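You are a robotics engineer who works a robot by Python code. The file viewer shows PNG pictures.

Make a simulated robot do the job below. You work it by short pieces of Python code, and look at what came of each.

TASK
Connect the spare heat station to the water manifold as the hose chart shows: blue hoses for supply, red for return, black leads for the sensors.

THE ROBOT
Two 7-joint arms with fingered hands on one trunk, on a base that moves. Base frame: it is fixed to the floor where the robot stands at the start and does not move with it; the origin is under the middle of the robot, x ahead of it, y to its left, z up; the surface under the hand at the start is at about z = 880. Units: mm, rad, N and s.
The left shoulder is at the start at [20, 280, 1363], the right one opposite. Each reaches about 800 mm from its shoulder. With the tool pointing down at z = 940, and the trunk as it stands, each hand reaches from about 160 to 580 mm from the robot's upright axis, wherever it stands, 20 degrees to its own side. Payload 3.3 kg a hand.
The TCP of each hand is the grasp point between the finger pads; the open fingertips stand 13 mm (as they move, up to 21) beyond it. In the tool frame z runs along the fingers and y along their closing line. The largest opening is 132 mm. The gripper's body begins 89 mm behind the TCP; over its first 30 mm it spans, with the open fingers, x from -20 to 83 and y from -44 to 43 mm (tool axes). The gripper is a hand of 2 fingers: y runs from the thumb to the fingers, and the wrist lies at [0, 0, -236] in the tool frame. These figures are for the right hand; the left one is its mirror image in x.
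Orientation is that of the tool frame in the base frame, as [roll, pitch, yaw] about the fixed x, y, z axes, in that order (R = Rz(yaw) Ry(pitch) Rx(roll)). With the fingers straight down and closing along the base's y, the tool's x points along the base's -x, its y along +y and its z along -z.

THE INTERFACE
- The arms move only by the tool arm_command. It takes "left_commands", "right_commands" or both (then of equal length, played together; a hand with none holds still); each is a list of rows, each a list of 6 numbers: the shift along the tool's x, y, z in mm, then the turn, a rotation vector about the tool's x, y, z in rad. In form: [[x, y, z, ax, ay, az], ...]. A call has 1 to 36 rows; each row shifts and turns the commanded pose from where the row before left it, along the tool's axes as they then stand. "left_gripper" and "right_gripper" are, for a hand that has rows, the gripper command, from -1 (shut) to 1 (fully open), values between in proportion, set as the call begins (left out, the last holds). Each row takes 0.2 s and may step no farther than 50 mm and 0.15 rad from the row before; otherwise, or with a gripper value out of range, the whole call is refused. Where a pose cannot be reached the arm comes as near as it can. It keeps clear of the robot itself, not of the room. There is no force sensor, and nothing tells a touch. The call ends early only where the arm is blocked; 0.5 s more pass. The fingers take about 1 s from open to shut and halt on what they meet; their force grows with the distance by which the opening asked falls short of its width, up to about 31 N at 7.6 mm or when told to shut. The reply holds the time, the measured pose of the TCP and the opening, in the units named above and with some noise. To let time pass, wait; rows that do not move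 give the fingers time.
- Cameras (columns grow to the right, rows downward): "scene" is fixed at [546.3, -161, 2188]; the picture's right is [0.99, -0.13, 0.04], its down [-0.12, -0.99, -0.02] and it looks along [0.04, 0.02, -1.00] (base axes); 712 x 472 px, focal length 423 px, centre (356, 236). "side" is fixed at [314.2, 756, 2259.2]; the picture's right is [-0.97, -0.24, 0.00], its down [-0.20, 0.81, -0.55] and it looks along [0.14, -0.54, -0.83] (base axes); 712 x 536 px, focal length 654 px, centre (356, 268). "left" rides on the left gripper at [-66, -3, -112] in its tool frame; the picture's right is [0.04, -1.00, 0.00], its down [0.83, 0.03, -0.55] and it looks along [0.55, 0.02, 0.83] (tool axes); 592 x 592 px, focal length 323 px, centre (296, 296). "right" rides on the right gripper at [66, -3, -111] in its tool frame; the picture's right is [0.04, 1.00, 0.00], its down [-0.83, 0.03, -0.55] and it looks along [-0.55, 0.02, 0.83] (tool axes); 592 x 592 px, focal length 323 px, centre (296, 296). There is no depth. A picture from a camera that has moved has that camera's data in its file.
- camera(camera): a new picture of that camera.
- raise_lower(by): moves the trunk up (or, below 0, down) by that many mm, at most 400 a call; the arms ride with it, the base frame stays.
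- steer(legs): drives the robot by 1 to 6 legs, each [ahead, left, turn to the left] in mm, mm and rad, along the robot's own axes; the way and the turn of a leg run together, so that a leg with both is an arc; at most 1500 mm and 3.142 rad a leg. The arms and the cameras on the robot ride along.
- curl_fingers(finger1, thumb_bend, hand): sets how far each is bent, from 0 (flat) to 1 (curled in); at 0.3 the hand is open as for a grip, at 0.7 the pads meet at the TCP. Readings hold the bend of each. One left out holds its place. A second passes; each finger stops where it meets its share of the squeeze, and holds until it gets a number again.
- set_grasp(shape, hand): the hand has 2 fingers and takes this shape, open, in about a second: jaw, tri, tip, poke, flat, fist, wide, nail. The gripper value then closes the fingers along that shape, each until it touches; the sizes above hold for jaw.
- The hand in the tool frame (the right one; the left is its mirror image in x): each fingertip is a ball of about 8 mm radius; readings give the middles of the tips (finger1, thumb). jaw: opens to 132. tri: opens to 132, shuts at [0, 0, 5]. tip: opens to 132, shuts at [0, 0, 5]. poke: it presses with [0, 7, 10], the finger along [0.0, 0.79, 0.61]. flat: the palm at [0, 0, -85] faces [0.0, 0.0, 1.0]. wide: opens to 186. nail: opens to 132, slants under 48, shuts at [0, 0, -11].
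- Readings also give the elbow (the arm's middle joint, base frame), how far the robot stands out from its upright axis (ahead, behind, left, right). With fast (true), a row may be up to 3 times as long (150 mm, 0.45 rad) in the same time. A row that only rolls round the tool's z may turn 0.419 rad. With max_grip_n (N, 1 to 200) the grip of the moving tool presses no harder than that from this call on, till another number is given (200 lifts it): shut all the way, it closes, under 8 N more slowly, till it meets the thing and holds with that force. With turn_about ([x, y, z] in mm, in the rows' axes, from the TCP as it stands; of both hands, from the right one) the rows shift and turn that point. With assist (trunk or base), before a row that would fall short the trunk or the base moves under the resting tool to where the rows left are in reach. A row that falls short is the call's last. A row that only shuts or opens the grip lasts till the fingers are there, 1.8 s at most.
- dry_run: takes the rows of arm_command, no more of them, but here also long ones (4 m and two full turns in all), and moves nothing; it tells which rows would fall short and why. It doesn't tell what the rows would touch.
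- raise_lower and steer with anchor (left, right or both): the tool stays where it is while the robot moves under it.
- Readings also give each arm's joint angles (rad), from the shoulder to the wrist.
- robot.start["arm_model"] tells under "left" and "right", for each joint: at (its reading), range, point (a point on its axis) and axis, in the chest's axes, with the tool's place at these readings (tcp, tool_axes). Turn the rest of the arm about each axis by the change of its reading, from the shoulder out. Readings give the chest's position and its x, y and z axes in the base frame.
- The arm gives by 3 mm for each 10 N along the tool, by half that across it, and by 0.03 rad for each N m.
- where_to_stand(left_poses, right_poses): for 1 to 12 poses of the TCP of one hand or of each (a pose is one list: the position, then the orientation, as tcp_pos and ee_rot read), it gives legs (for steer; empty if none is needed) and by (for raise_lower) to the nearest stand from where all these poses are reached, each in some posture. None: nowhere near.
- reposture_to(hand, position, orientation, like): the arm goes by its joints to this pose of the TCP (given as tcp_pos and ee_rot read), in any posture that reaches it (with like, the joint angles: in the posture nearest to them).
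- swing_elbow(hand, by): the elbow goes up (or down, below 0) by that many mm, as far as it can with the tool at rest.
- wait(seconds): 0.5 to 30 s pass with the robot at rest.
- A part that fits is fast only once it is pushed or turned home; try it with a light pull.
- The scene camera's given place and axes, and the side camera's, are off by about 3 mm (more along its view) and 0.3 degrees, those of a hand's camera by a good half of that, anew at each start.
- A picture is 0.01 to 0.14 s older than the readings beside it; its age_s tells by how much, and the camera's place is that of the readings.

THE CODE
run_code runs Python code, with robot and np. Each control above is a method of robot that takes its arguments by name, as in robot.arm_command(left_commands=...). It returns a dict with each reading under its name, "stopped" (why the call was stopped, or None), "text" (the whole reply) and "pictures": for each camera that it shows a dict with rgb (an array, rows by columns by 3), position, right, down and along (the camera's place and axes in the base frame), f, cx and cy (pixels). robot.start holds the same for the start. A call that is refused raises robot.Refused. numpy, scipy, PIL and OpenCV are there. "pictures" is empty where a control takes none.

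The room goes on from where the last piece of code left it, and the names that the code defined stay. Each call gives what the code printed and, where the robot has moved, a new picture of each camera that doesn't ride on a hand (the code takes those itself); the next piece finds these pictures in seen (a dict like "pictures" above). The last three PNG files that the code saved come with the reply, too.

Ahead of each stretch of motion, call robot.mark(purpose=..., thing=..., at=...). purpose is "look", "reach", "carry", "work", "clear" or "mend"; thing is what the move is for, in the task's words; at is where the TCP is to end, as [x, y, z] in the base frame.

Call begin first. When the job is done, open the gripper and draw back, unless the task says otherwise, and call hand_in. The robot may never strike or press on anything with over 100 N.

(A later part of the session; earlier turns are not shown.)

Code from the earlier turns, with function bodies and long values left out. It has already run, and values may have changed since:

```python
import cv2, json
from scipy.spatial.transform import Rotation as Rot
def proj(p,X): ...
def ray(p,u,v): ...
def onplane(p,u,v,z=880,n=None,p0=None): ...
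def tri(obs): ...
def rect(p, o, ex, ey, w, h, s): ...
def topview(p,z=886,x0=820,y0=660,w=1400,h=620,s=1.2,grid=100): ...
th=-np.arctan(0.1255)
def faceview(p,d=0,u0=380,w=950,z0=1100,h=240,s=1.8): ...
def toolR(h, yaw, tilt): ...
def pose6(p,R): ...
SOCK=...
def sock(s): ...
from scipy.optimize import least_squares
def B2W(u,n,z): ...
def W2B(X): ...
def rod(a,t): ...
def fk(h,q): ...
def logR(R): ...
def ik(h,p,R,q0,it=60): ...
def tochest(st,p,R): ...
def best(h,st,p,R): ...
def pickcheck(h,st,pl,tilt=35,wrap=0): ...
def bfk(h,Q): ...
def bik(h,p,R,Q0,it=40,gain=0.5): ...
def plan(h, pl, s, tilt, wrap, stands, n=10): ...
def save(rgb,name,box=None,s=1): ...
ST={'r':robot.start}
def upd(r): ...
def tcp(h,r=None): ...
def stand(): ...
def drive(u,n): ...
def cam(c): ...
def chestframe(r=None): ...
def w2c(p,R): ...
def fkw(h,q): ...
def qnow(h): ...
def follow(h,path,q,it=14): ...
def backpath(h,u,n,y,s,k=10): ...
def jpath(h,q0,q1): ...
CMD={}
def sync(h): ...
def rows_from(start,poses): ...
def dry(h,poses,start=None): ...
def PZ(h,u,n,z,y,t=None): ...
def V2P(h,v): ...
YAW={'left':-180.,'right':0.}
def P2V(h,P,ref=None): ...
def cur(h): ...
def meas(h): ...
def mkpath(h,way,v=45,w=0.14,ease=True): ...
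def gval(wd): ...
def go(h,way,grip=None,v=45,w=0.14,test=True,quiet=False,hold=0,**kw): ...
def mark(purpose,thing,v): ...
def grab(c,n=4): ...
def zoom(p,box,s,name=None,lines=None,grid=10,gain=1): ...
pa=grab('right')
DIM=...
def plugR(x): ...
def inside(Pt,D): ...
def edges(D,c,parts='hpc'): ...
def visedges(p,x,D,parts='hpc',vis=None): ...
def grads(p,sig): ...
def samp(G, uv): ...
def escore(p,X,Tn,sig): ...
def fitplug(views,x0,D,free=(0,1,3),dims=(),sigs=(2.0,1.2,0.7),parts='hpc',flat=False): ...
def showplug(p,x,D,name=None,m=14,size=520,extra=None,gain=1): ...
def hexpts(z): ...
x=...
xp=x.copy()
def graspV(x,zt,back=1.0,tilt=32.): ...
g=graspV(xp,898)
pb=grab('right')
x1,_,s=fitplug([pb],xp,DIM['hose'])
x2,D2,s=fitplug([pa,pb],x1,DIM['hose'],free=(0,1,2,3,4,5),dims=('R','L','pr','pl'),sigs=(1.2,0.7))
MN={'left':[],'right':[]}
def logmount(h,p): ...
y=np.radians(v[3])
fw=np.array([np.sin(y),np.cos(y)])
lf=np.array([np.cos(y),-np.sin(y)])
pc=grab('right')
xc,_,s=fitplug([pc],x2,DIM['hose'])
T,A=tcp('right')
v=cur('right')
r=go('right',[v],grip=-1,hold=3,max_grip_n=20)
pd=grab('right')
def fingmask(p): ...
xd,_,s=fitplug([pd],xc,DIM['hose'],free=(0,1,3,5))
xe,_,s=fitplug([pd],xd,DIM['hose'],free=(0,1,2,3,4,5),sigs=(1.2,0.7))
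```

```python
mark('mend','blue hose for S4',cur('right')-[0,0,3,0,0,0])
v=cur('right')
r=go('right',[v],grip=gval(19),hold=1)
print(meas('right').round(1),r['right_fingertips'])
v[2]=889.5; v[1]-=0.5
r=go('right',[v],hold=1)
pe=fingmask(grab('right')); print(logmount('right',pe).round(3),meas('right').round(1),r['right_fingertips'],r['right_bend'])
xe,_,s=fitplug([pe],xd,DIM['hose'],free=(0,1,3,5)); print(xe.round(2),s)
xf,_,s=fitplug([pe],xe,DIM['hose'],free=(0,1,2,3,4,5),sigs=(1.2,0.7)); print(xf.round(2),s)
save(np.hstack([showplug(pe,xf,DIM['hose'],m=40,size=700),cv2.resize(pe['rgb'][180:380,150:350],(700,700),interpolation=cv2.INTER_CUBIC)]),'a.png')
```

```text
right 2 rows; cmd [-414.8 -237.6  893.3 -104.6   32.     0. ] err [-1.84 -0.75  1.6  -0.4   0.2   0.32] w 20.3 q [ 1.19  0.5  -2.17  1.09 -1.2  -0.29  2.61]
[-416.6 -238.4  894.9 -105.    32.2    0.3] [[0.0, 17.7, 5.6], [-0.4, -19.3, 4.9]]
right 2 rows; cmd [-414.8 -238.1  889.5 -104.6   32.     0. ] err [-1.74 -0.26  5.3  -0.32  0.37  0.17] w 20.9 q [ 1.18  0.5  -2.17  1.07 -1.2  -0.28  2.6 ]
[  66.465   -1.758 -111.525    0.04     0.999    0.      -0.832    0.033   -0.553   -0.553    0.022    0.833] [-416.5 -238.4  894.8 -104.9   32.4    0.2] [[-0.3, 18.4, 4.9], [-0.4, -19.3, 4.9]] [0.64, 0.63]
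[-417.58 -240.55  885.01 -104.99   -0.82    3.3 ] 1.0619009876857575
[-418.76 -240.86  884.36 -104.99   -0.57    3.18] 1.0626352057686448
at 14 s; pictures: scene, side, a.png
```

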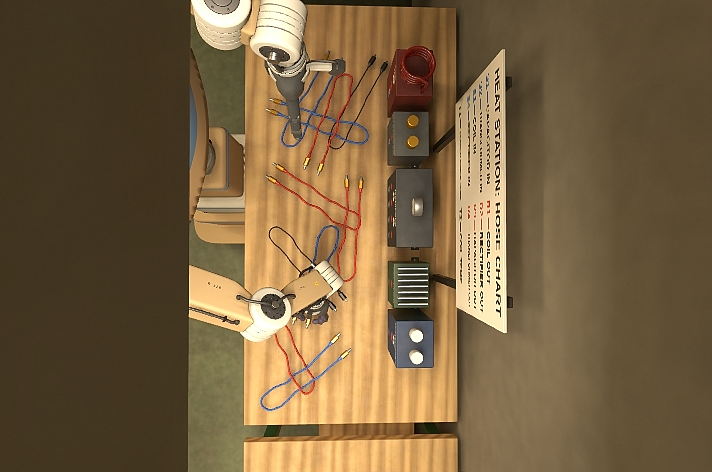

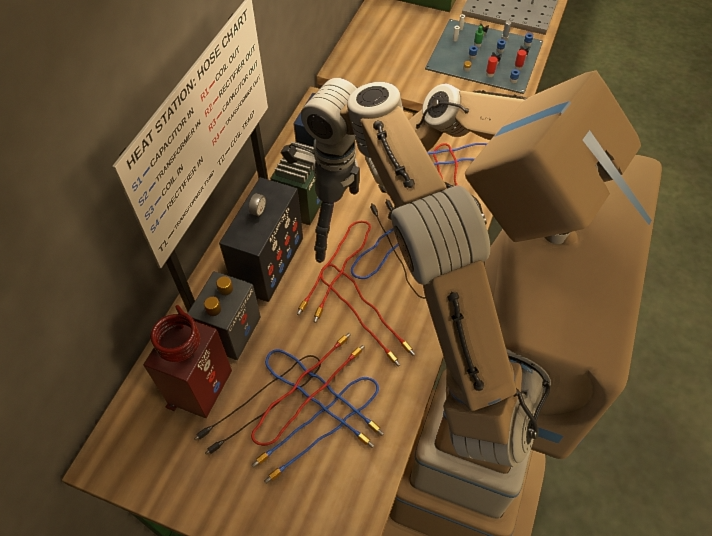

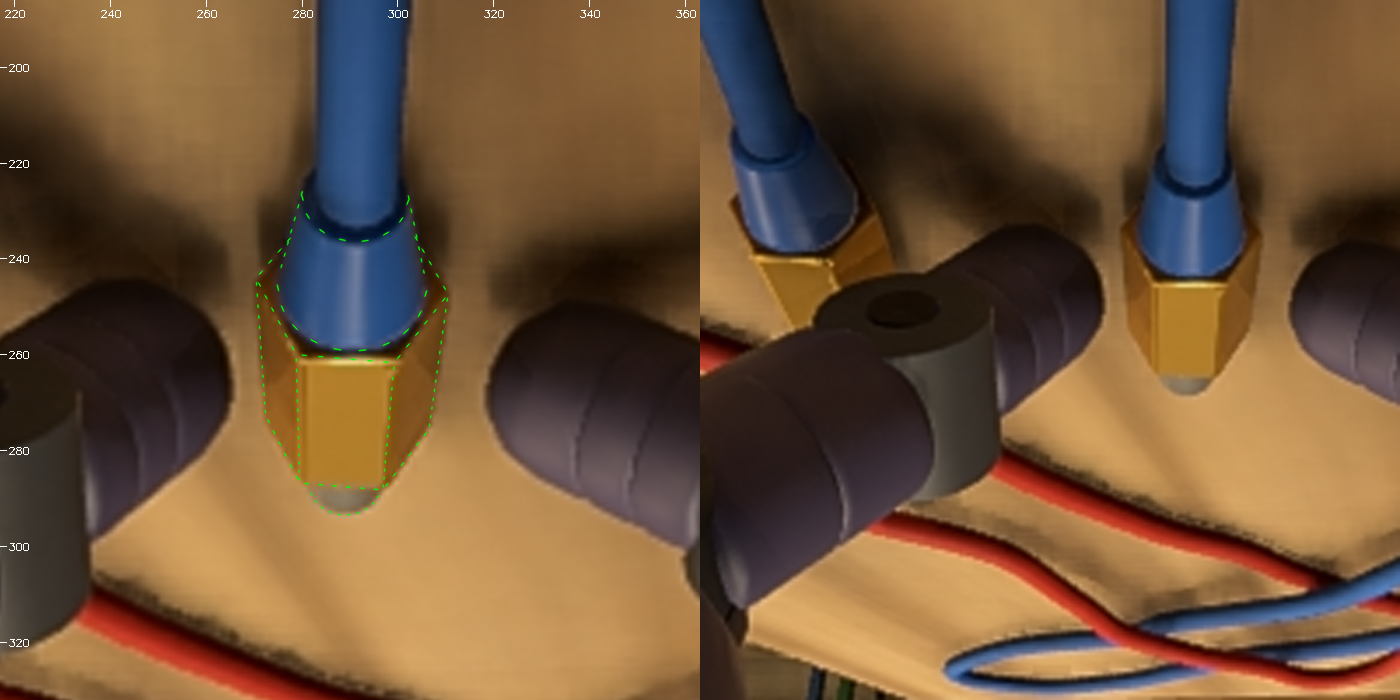

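```python
mark('reach','blue hose for S4',cur('right')+[0,0,4,0,0,0])
v=cur('right'); v[2]=893.8
r=go('right',[v],grip=-1,hold=3,max_grip_n=200)
print(meas('right').round(1),r['right_fingertips'])
pf=fingmask(grab('right'))
v[2]=925
mark('carry','blue hose to S4',v)
r=go('right',[v],v=10)
pg=fingmask(grab('right')); print(logmount('right',pg).round(3),meas('right').round(1),r['right_fingertips'],r['right_bend'])
save(np.hstack([zoom(pf,(230,190,350,310),6),zoom(pg,(230,190,350,310),6)]),'a.png')
```

```text
right 4 rows; cmd [-414.8 -238.1  893.8 -104.6   32.     0. ] err [-0.24 -1.96  1.2  -0.4   0.03  0.22] w 6.7 q [ 1.19  0.51 -2.17  1.1  -1.2  -0.3   2.61]
[-415.  -240.1  895.  -105.    32.     0.2] [[-0.1, 10.7, 5.4], [0.2, -14.3, 4.7]]
right 5 rows; cmd [-414.8 -238.1  925.  -104.6   32.     0. ] err [-1.51 -0.79 -1.2  -0.4   0.03  0.22] w 0.1 q [ 1.26  0.57 -2.14  1.24 -1.28 -0.32  2.66]
[  65.173   -3.073 -113.327    0.041    0.999   -0.003   -0.833    0.033   -0.552   -0.552    0.025    0.834] [-416.3 -238.9  923.8 -105.    32.     0.2] [[0.0, 4.1, 5.1], [0.4, -5.8, 4.3]] [0.71, 0.7]
at 17 s; pictures: scene, side, a.png
```

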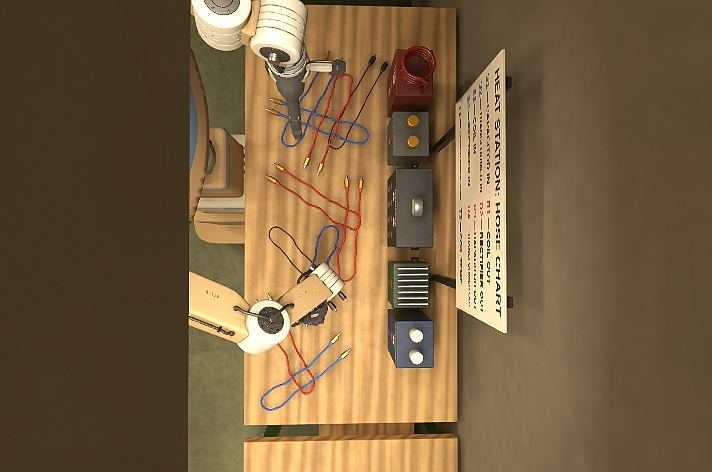

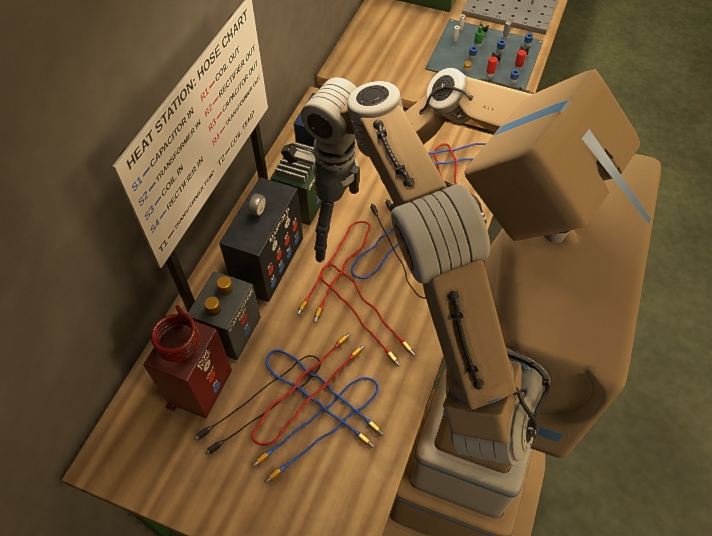

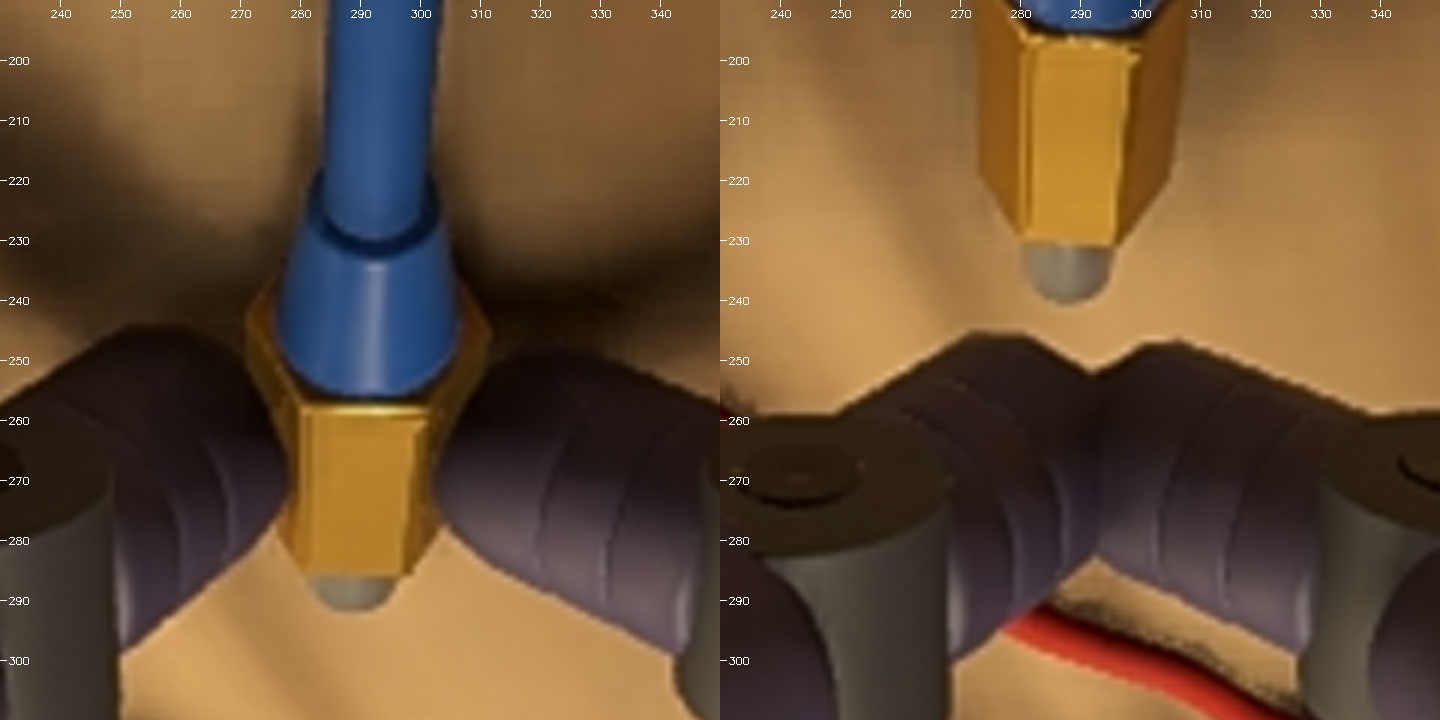

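```python
mark('mend','blue hose for S4',cur('right'))
r=upd(robot.set_grasp(shape='nail',hand='right')); print(r['right_fingertips'],r['right_grip_width'],meas('right').round(1),cur('right').round(1))
r=go('right',[cur('right')],grip=gval(26),hold=3)
print(r['right_fingertips'],r['right_bend'])
pn=grab('right'); logmount('right',pn)
save(np.hstack([zoom(pn,(0,100,592,592),1.6,grid=50),zoom(pn,(200,200,380,397),4,grid=20)[:787]]),'a.png')
```

```text
[[-0.5, 65.0, 8.9], [-0.7, -69.0, 6.4]] 123.2 [-416.2 -239.1  923.6 -105.    32.     0.2] [-414.8 -238.1  925.  -104.6   32.     0. ]
right 4 rows; cmd [-414.8 -238.1  925.  -104.6   32.     0. ] err [-1.53 -0.99 -1.5  -0.4   0.03  0.22] w 28.7 q [ 1.26  0.57 -2.14  1.24 -1.28 -0.32  2.66]
[[-0.3, 21.7, -10.9], [0.2, -21.2, -11.4]] [0.67, 0.53]
at 21 s; pictures: scene, side, a.png
```

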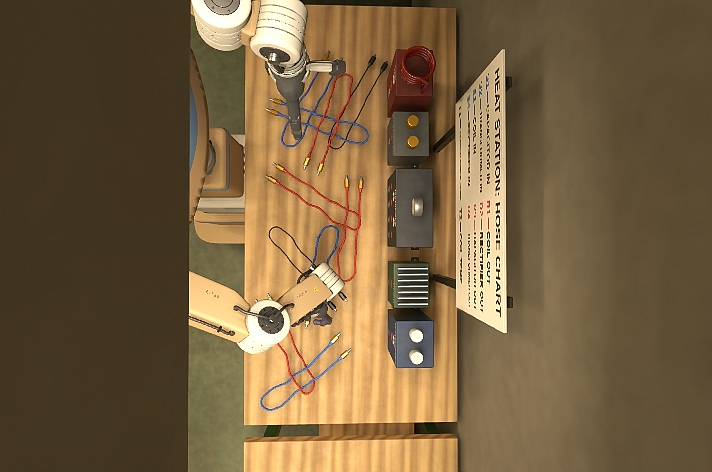

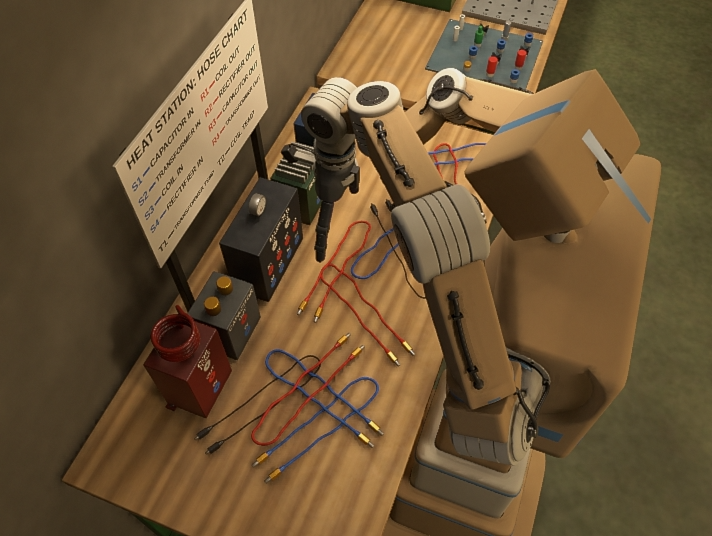

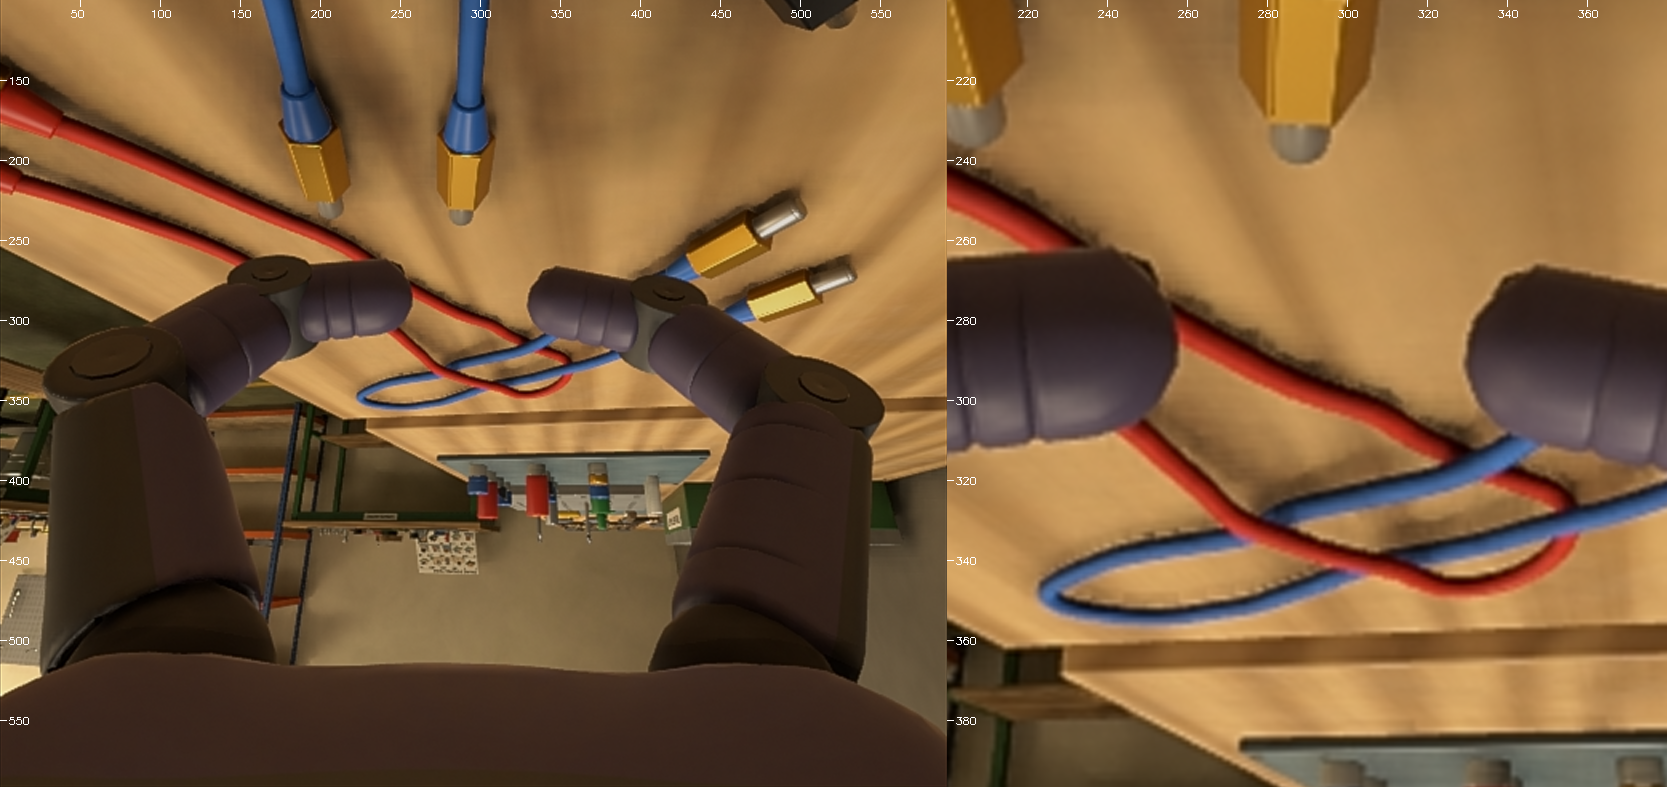

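```python
xa,_,s=fitplug([pn],[-417,-241,884.7,-105,0,3],DIM['hose'],sigs=(3,2,1.2,0.7)); xb,_,s2=fitplug([pn],[-407,-283,884.7,-105,0,0],DIM['hose'],sigs=(4,3,2,1.2,0.7)); print(xa.round(1),s,xb.round(1),s2)
def fl(y): y=np.radians(y); return np.array([np.sin(y),np.cos(y)]),np.array([np.cos(y),-np.sin(y)])
fw,lf=fl(-104.6); print('twin fwd,left',(xb-xa)[:2]@fw,(xb-xa)[:2]@lf)
v=cur('right'); v[:2]+=lf*16; v[2]=918
r=go('right',[v],grip=gval(58),hold=2); print(r['right_fingertips'],r['right_bend'])
p=grab('right'); logmount('right',p); zoom(p,(0,100,592,450),2,'a.png',grid=50);
```

```text
[-418.  -242.9  884.7 -106.5    0.     3. ] 1.1145797495016296 [-405.5 -282.5  884.7 -107.5    0.     0. ] 0.954070123099376
twin fwd,left -2.084062954077232 -41.52947828056128
right 3 rows; cmd [-418.8 -222.6  918.  -104.6   32.     0. ] err [-0.63 -2.88 -0.6  -0.4   0.03  0.22] w 56.8 q [ 1.24  0.53 -2.14  1.11 -1.25 -0.29  2.58]
[[0.0, 36.6, -4.3], [0.4, -37.5, -5.5]] [0.54, 0.4]
at 22 s; pictures: scene, side, a.png
```

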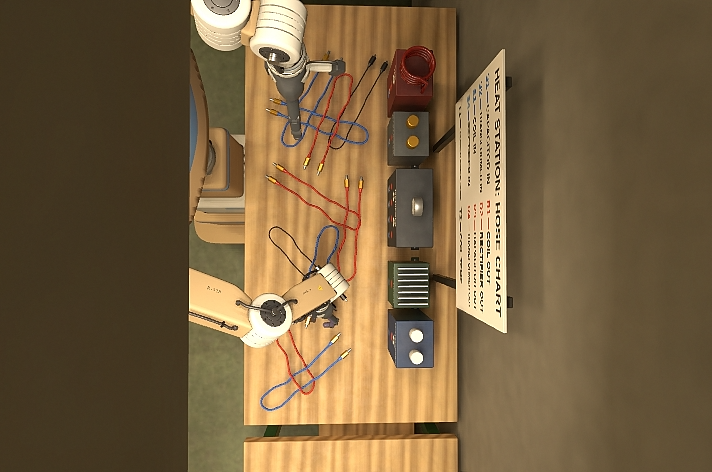

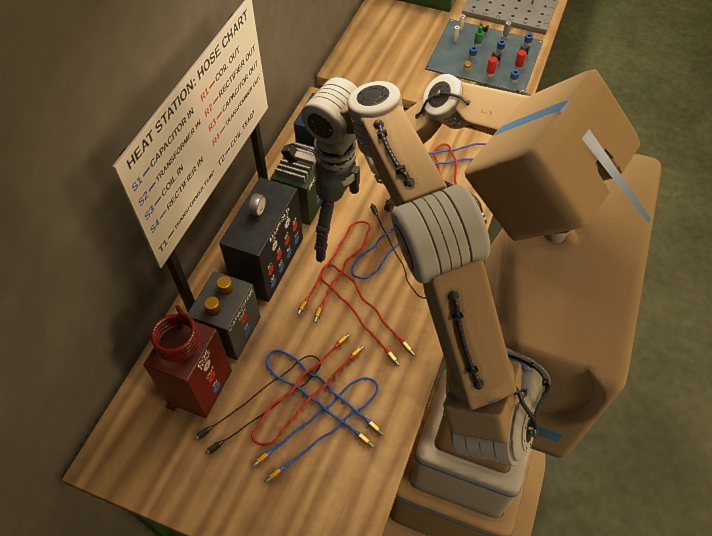

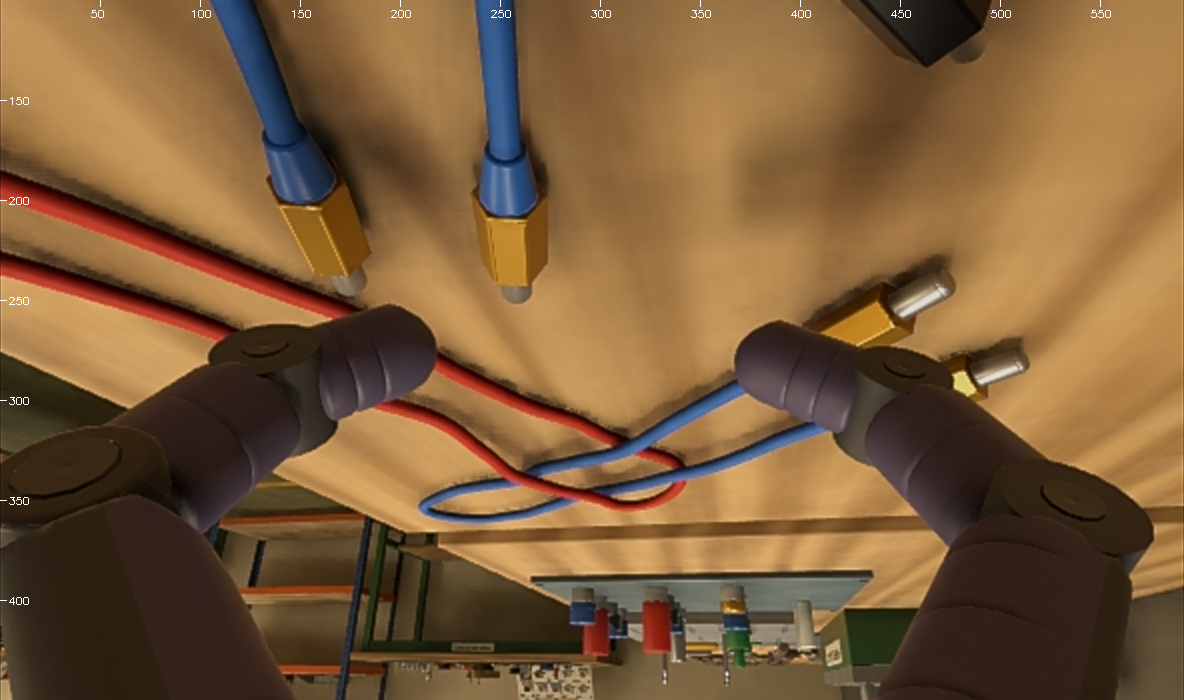

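```python
DEL={'right':np.array([0.4,2.1,0.]),'left':np.zeros(3)}
def cam(c):
    p=dict(robot.camera(camera=c)['pictures'][c]); p['rgb']=np.asarray(p['rgb'],np.float32)
    for k in ['position','right','down','along']: p[k]=np.asarray(p[k],float)
    if c in DEL: p['position']=p['position']+DEL[c]@np.array([p['right'],p['down'],p['along']])
    return p
def mount(h):
    m=np.mean(MN[h],0); return m[:3],Rot.from_matrix(m[3:].reshape(3,3).T).as_matrix()
m0=np.mean(MN['right'],0); m0[:3]+=DEL['right']@m0[3:].reshape(3,3); MN['right']=[m0]*len(MN['right']); print(m0.round(3))
def toolfrom(h,p):
    t,M=mount(h); A=Rot.from_matrix(np.stack([p['right'],p['down'],p['along']],1)@M.T).as_matrix(); return p['position']-A@t,A
def resync(h,p):
    a=P2V(h,toolfrom(h,p)); b=meas(h); CMD[h]=V2P(h,(a+b)/2)
p=grab('right'); print(P2V('right',toolfrom('right',p)).round(2),meas('right').round(2)); resync('right',p)
ZP=886.75
xa,_,s=fitplug([p],[-418,-242.9,ZP,-106,0,3],DIM['hose'],sigs=(3,2,1.2,0.7)); print(xa.round(1),s)
fw,lf=fl(xa[3]); c=xa[:2]+lf*(37.5-17.8)
g=[*(c+fw*1.6),885.3,xa[3],32,0]
mark('reach','blue hose for S4',g)
r=go('right',[g],v=15); print(r['right_fingertips'])
p1=grab('right',2)
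g=[*(c+fw*4.0),880.0,xa[3],32,0]
r=go('right',[g],grip=gval(24),hold=1); print(r['right_fingertips'])
p2=fingmask(grab('right'))
xb,_,s=fitplug([p2],[*(xa[:2]+lf*17),ZP,xa[3],0,0],DIM['hose'],sigs=(3,2,1.2,0.7),free=(0,1,3,5)); print(xb.round(1),s)
save(np.hstack([zoom(p1,(140,190,400,390),3,grid=50),zoom(p2,(140,190,400,390),3,grid=50)]),'a.png')
```

```text
[  64.232   -2.196 -113.223    0.04     0.999   -0.      -0.833    0.033   -0.552   -0.552    0.023    0.834]
[-418.89 -225.72  916.7  -104.95   31.99    0.2 ] [-419.45 -225.52  917.4  -104.98   32.03    0.22]
[-416.2 -243.5  886.8 -106.6    0.     3. ] 1.0775549325629106
right 4 rows; cmd [-423.3 -225.   885.3 -106.6   32.     0. ] err [ 0.19  2.3   1.2   0.29 -0.03 -0.17] w 57.0 q [ 1.15  0.45 -2.15  0.88 -1.17 -0.22  2.49]
[[0.0, 36.6, -4.3], [0.4, -37.5, -5.5]]
right 2 rows; cmd [-425.6 -225.7  880.  -106.6   32.     0. ] err [-1.03  1.41  0.5   0.32 -0.03 -0.03] w 29.0 q [ 1.13  0.44 -2.16  0.85 -1.15 -0.22  2.48]
[[0.2, 21.7, -10.8], [-0.3, -25.8, -10.9]]
[-422.1 -224.6  886.8  -97.2    0.     1.7] 1.0091418457789836
at 24 s; pictures: scene, side, a.png
```

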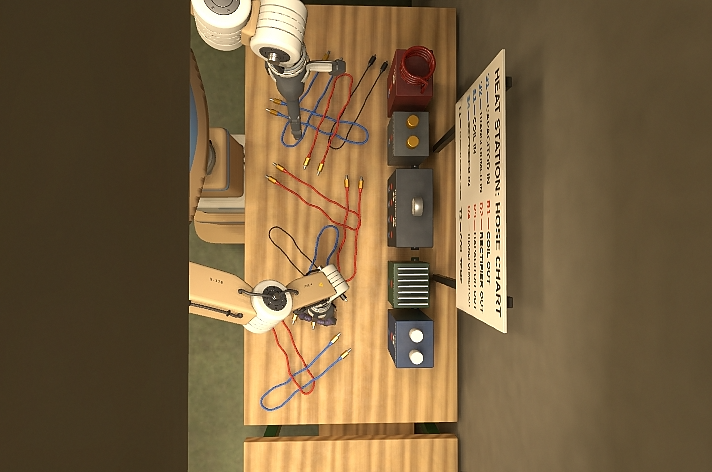

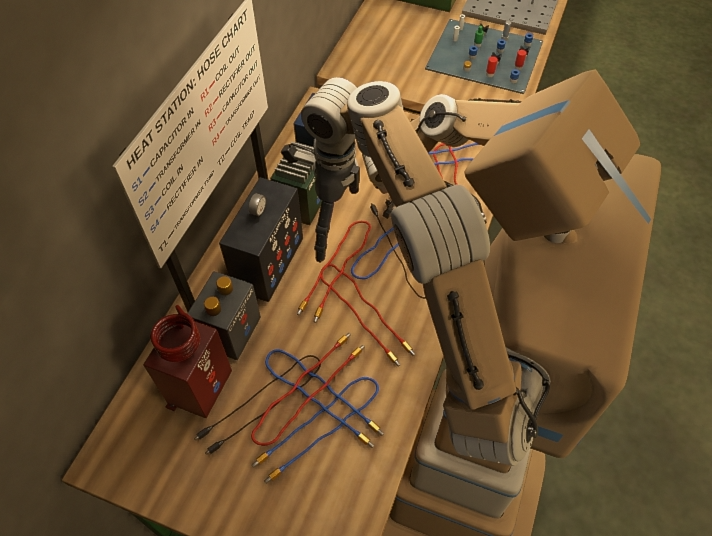

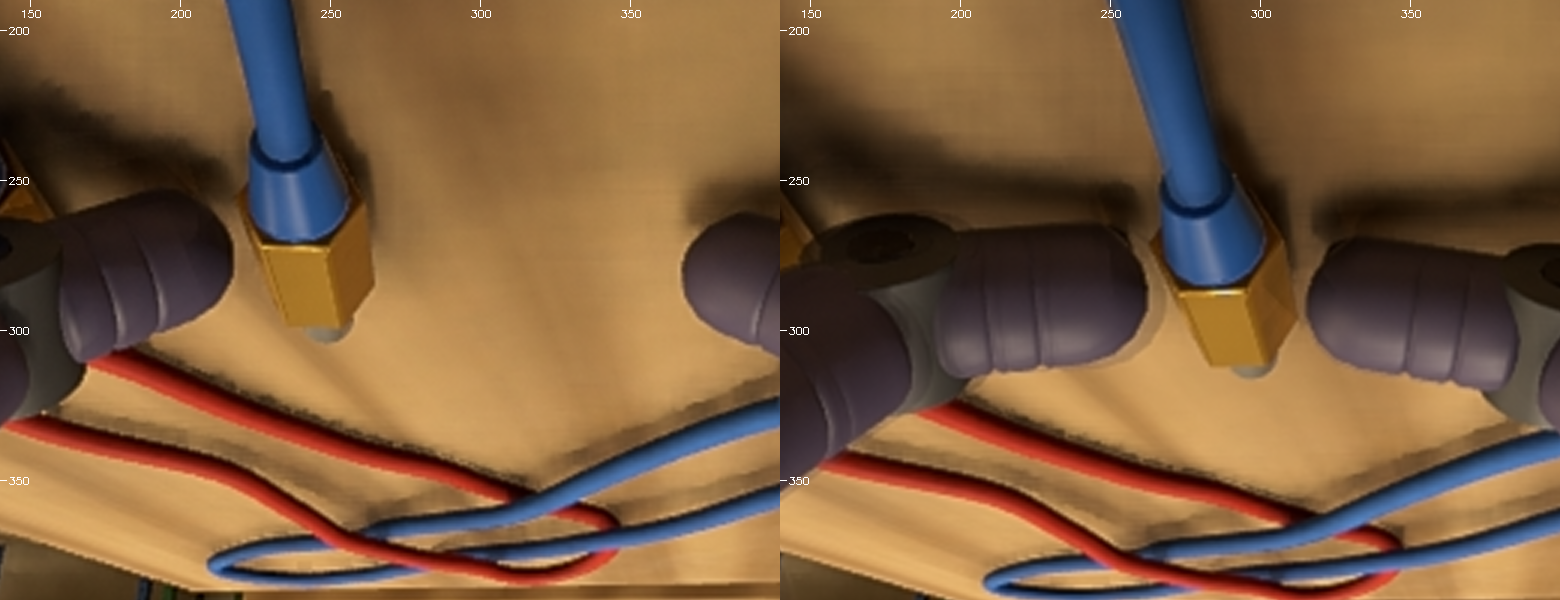

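```python
p2=fingmask(grab('right')); xb,_,s=fitplug([p2],xb,DIM['hose'],free=(0,1,3,5)); print(xb.round(1),s)
act=P2V('right',toolfrom('right',p2)); off=cur('right')-act; off[2]=0; print(act.round(1),off.round(1))
fw,lf=fl(xb[3]); g=np.r_[xb[:2]+fw*4.9,879.0,xb[3],32,0]+off
r=go('right',[g]); 
r=go('right',[g],grip=-1,hold=3,max_grip_n=5); print(r['right_fingertips'])
p3=fingmask(grab('right'))
g[2]+=24
mark('carry','blue hose to S4',g)
r=go('right',[g],v=9); print(r['right_fingertips'])
p4=fingmask(grab('right'))
save(np.hstack([zoom(p3,(230,210,350,330),6),zoom(p4,(230,210,350,330),6)]),'a.png')
```

```text
[-422.4 -224.6  886.8  -96.9    0.     1.5] 1.0399755444363536
[-425.1 -223.3  880.5 -106.1   31.9   -0.1] [-0.5 -2.5  0.  -0.5  0.1  0.1]
right 2 rows; cmd [-427.8 -227.6  879.   -97.4   32.1    0.1] err [ 0.15  1.84  1.4   0.   -0.16 -0.28] w 24.3 q [ 1.13  0.52 -2.12  1.02 -1.13 -0.37  2.4 ]
right 4 rows; cmd [-427.8 -227.6  879.   -97.4   32.1    0.1] err [ 0.29  2.13  1.9  -0.05 -0.16 -0.19] w 11.2 q [ 1.13  0.52 -2.12  1.02 -1.13 -0.37  2.4 ]
[[-0.6, 11.7, -10.9], [0.2, -14.5, -12.0]]
right 4 rows; cmd [-427.8 -227.6  903.   -97.4   32.1    0.1] err [-0.6   3.85  0.5   0.15 -0.04 -0.14] w 9.2 q [ 1.19  0.57 -2.1   1.14 -1.19 -0.4   2.44]
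[[-0.6, 11.7, -10.9], [-0.5, -14.5, -11.2]]
at 28 s; pictures: scene, side, a.png
```

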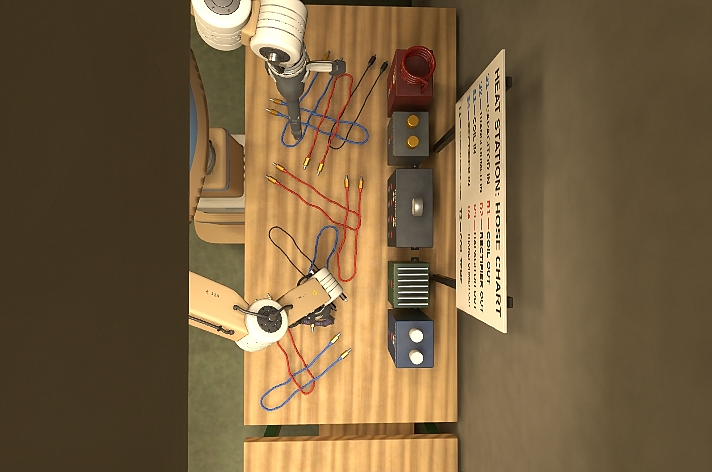

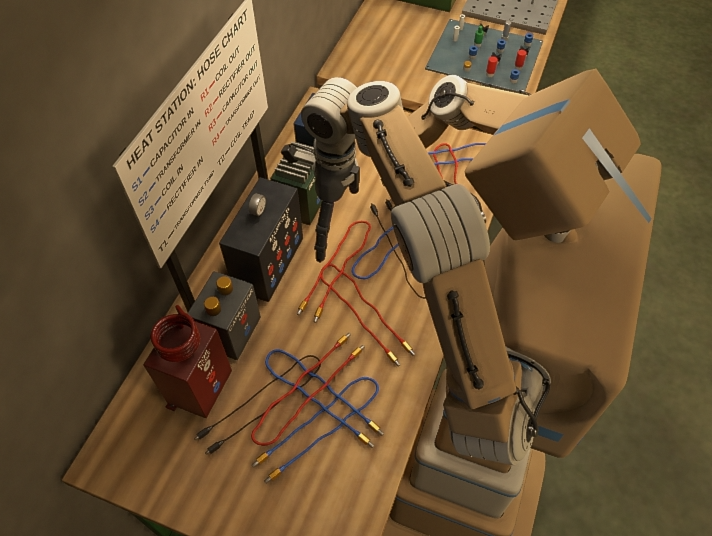

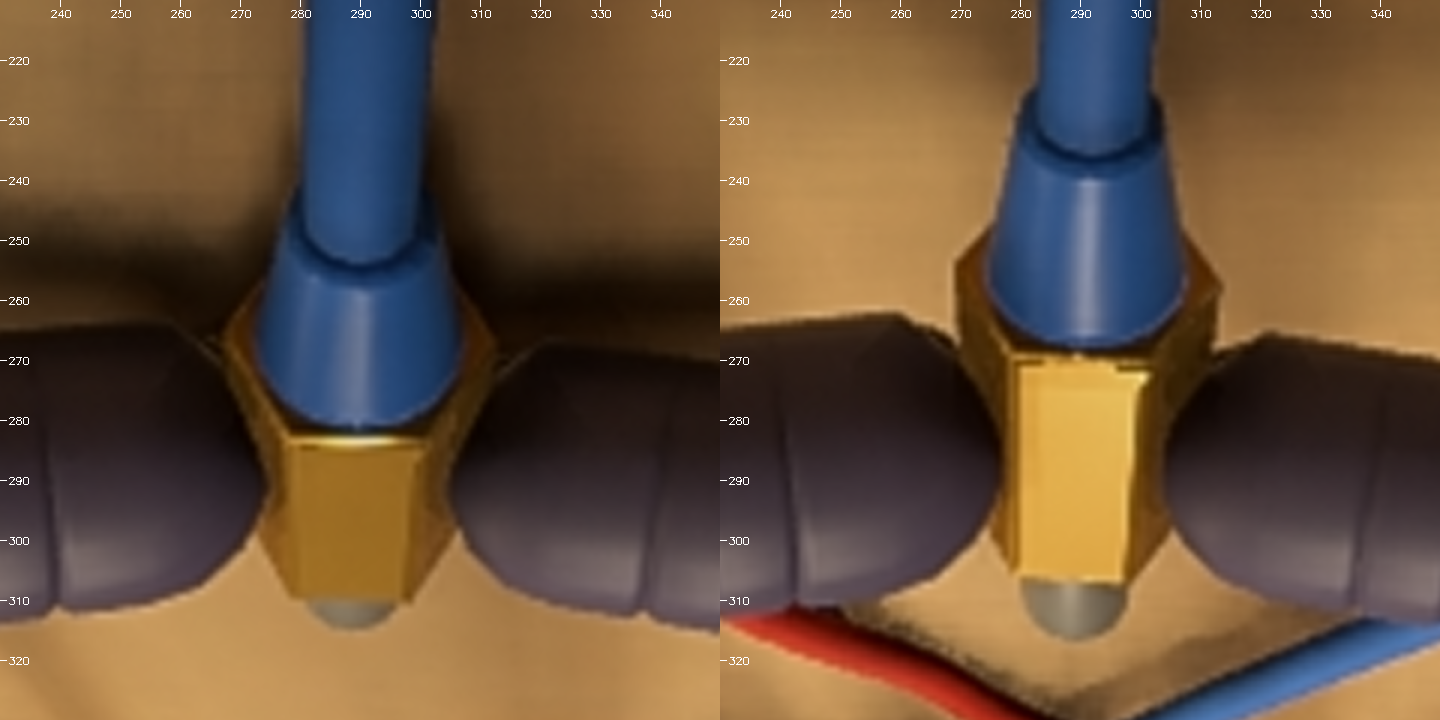

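```python
def inhand(h,p,x):
    T,A=toolfrom(h,p); R=plugR(x); return A.T@(B2W(*x[:3])-T),A.T@R
def tipsrel(h,p,x,r=None):
    T,A=toolfrom(h,p); R=plugR(x); return [(R.T@(T+A@np.array(t)-B2W(*x[:3]))).round(1) for t in (r or ST['r'])[h+'_fingertips']]
x3,_,s=fitplug([p3],xb,DIM['hose'],free=(0,1,2,3,4,5)); print(x3.round(1),s,tipsrel('right',p3,x3))
res=[]
for pit in(5,12,20):
    x0=x3+[0,0,21,0,pit,0]; x4,_,s=fitplug([p4],x0,DIM['hose'],free=(0,1,2,3,4,5)); print(x4.round(1),round(s,3),tipsrel('right',p4,x4)); res.append((s,x4))
x4=max(res,key=lambda a:a[0])[1]
p5=fingmask(grab('right')); print(np.abs(p5['rgb']-p4['rgb'])[220:320,260:320].mean())
save(np.hstack([showplug(p3,x3,DIM['hose'],size=600),showplug(p4,x4,DIM['hose'],size=600)]),'a.png')
```

```text
[-429.6 -228.9  883.6  -96.7    2.1   25.2] 0.8643596707057468 [array([-8.2, 15.9,  0.8]), array([-8.7, -7.6, 12.3])]
[-424.1 -226.1  907.3  -97.1   10.    64.3] 1.227 [array([-0.4, 12. , -9.2]), array([-0.6,  1. , 14.6])]
[-425.1 -226.3  905.   -97.     3.9   62.4] 1.123 [array([-1.9, 14.3, -7.8]), array([-2.2,  2.4, 15.6])]
[-424.1 -226.1  907.3  -97.2    9.9   64.2] 1.214 [array([-0.4, 12.1, -9.2]), array([-0.6,  0.9, 14.5])]
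3.0728195
at 28 s; pictures: a.png
```

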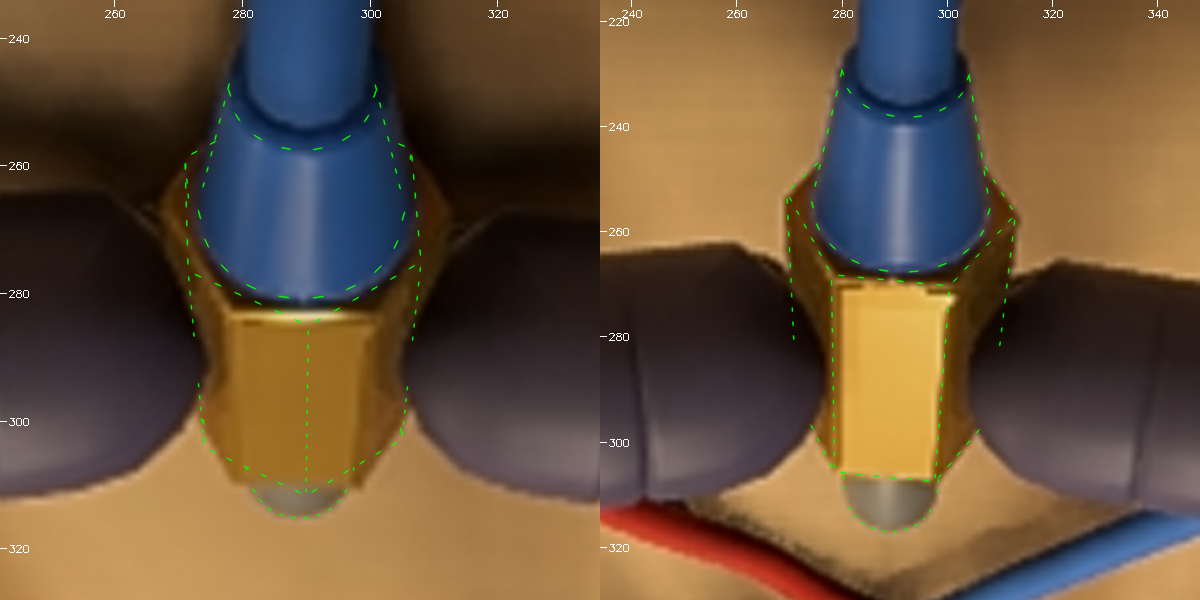

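```python
x3,_,s=fitplug([p3],[-423.5,-226,ZP,-97,0,3],DIM['hose'],free=(0,1,3),sigs=(2,1.2)); x3,_,s=fitplug([p3],x3,DIM['hose'],free=(0,1,2,3,4,5),sigs=(1.0,0.7)); 
def tipsrel(h,p,x,r=None):
    T,A=toolfrom(h,p); R=plugR(np.r_[x[:5],0]); return np.array([(R.T@(T+A@np.array(t)-B2W(*x[:3]))) for t in (r or ST['r'])[h+'_fingertips']]).round(1).tolist()
print(x3.round(1),s,tipsrel('right',p3,x3))
x4[5]-=60; print(tipsrel('right',p4,x4))
IH={'right':inhand('right',p4,x4)}
def predict(h,p):
    T,A=toolfrom(h,p); t,M=IH[h]; e=Rot.from_matrix(A@M).as_euler('ZYX'); y=np.degrees(e[0]-th); y=YAW[h]+(y-YAW[h]+180)%360-180
    return np.r_[W2B(T+A@t),y,-np.degrees(e[1]),np.degrees(e[2])]
def track(h,D,p=None,dp=(0,),dr=(0,),n=3,say=True):
    p=p or fingmask(grab(h,n)); x0=predict(h,p); res=[]
    for a in dp:
      for b in dr:
        x=x0+[0,0,0,0,a,b]
        x,_,s=fitplug([p],x,D,free=(0,1,2,3,4),sigs=(1.6,)); x,_,s=fitplug([p],x,D,free=(0,1,2,3,4,5),sigs=(1.0,0.7)); res.append((s,x))
    s,x=max(res,key=lambda a:a[0]); x[5]=(x[5]+30)%60-30; IH[h]=inhand(h,p,x); tv=P2V(h,toolfrom(h,p))
    if say: print('plug',x.round(1),'score',round(s,2),'rel tilt',round(tv[4]-x[4],1),'rel yaw',round(x[3]-tv[3],1),'tips',tipsrel(h,p,x))
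    return p,x
ims=[]
g=cur('right'); g[2]+=6
r=go('right',[g],grip=-1,hold=3,max_grip_n=14); print(r['right_fingertips'])
p,x=track('right',DIM['hose'],dp=(0,8,16)); ims.append(showplug(p,x,DIM['hose'],size=600))
save(np.hstack(ims),'a.png')
```

```text
[-421.7 -227.7  887.3  -97.5    0.6    2.3] 0.9965416144371892 [[-0.6, 13.8, 3.5], [-0.9, -12.4, 3.9]]
[[-0.4, 13.5, 6.9], [-0.6, -12.7, 7.2]]
right 4 rows; cmd [-427.8 -227.6  909.   -97.4   32.1    0.1] err [ 0.44  4.93  1.1   0.15 -0.04 -0.14] w 8.1 q [ 1.2   0.58 -2.09  1.17 -1.21 -0.41  2.45]
[[0.1, 12.0, -10.0], [-0.5, -14.5, -11.2]]
plug [-423.7 -225.6  912.5  -97.5   11.9    1.9] score 1.26 rel tilt 20.2 rel yaw -0.4 tips [[-1.0, 13.7, 6.4], [-0.7, -12.8, 7.8]]
at 29 s; pictures: scene, side, a.png
```

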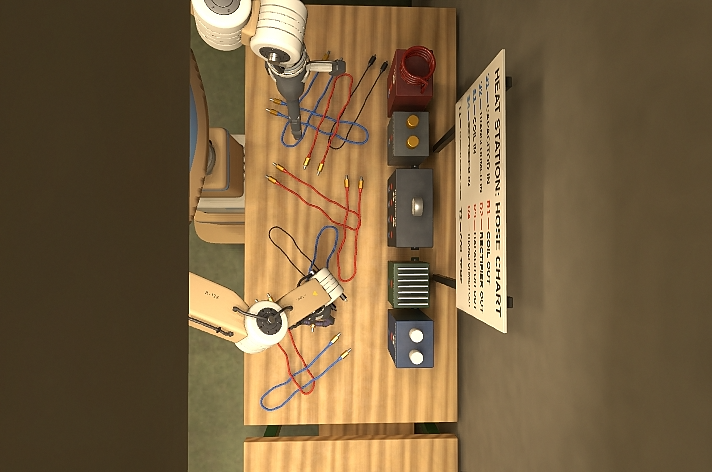

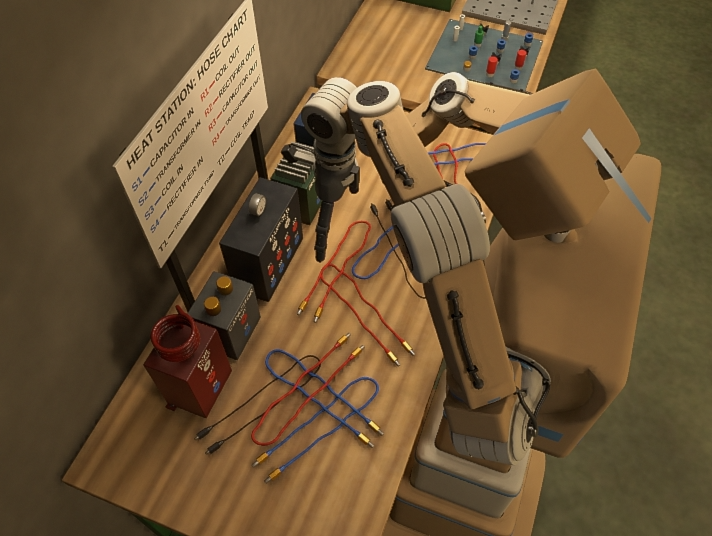

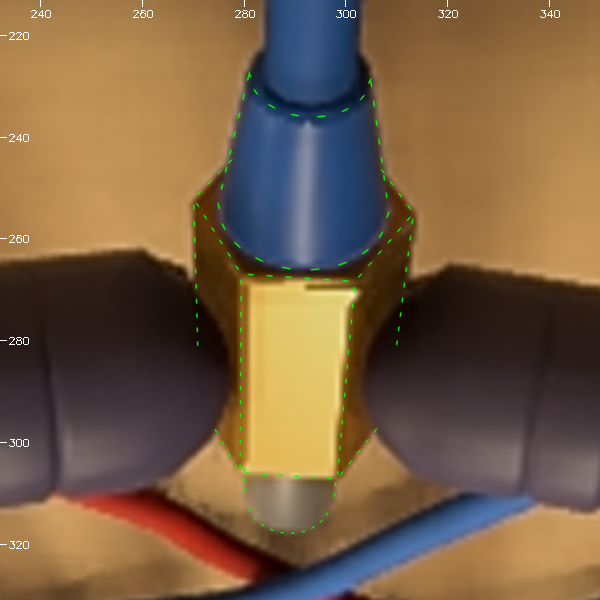

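```python
def handfor(h,u,n,z,yaw=0.,pitch=0.,roll=0.):
    t,M=IH[h]; a=M[:,0]
    want=plugR([0,0,0,yaw,pitch,0])[:,0]
    o=least_squares(lambda e:V2P(h,[0,0,0,e[0],e[1],roll])[1]@a-want,[yaw,20.])
    A=V2P(h,[0,0,0,o.x[0],o.x[1],roll])[1]
    return np.r_[W2B(B2W(u,n,z)-A@t),o.x[0],o.x[1],roll]
resync('right',p)
g=handfor('right',SOCK['S4'][0],-52,SOCK['S4'][1]); print(g.round(1))
v=cur('right')
way=[(v[0]+15,v[1]+8,940,-92,29),(-290,-140,955,-45,23),(g[0]-8,g[1]-25,g[2]+10,g[3]-3,g[4]),g]
mark('carry','blue hose to S4',g)
r=go('right',way,v=30,w=0.10); print(r['right_fingertips'])
p,x=track('right',DIM['hose'],dp=(0,8,16))
save(np.hstack([showplug(p,x,DIM['hose'],size=700,m=50),cv2.resize(p['rgb'],(700,700))]),'a.png')
```

```text
[-155.8  -49.4  914.9    0.4   20.2    0. ]
right 20 rows; cmd [-155.8  -49.4  914.9    0.4   20.2    0. ] err [-1.59 -1.6  -0.47 -0.17  0.21 -0.03] w 6.2 q [ 1.29  0.25 -2.14  1.03 -0.66 -0.21  0.87]
[[-0.3, 10.5, -10.0], [-0.4, -13.6, -11.3]]
plug [-156.9  -49.8  913.5    0.3   17.8   -1.6] score 0.95 rel tilt 2.7 rel yaw -0.0 tips [[-0.2, 12.6, 11.7], [-0.2, -11.5, 13.0]]
at 33 s; pictures: scene, side, a.png
```

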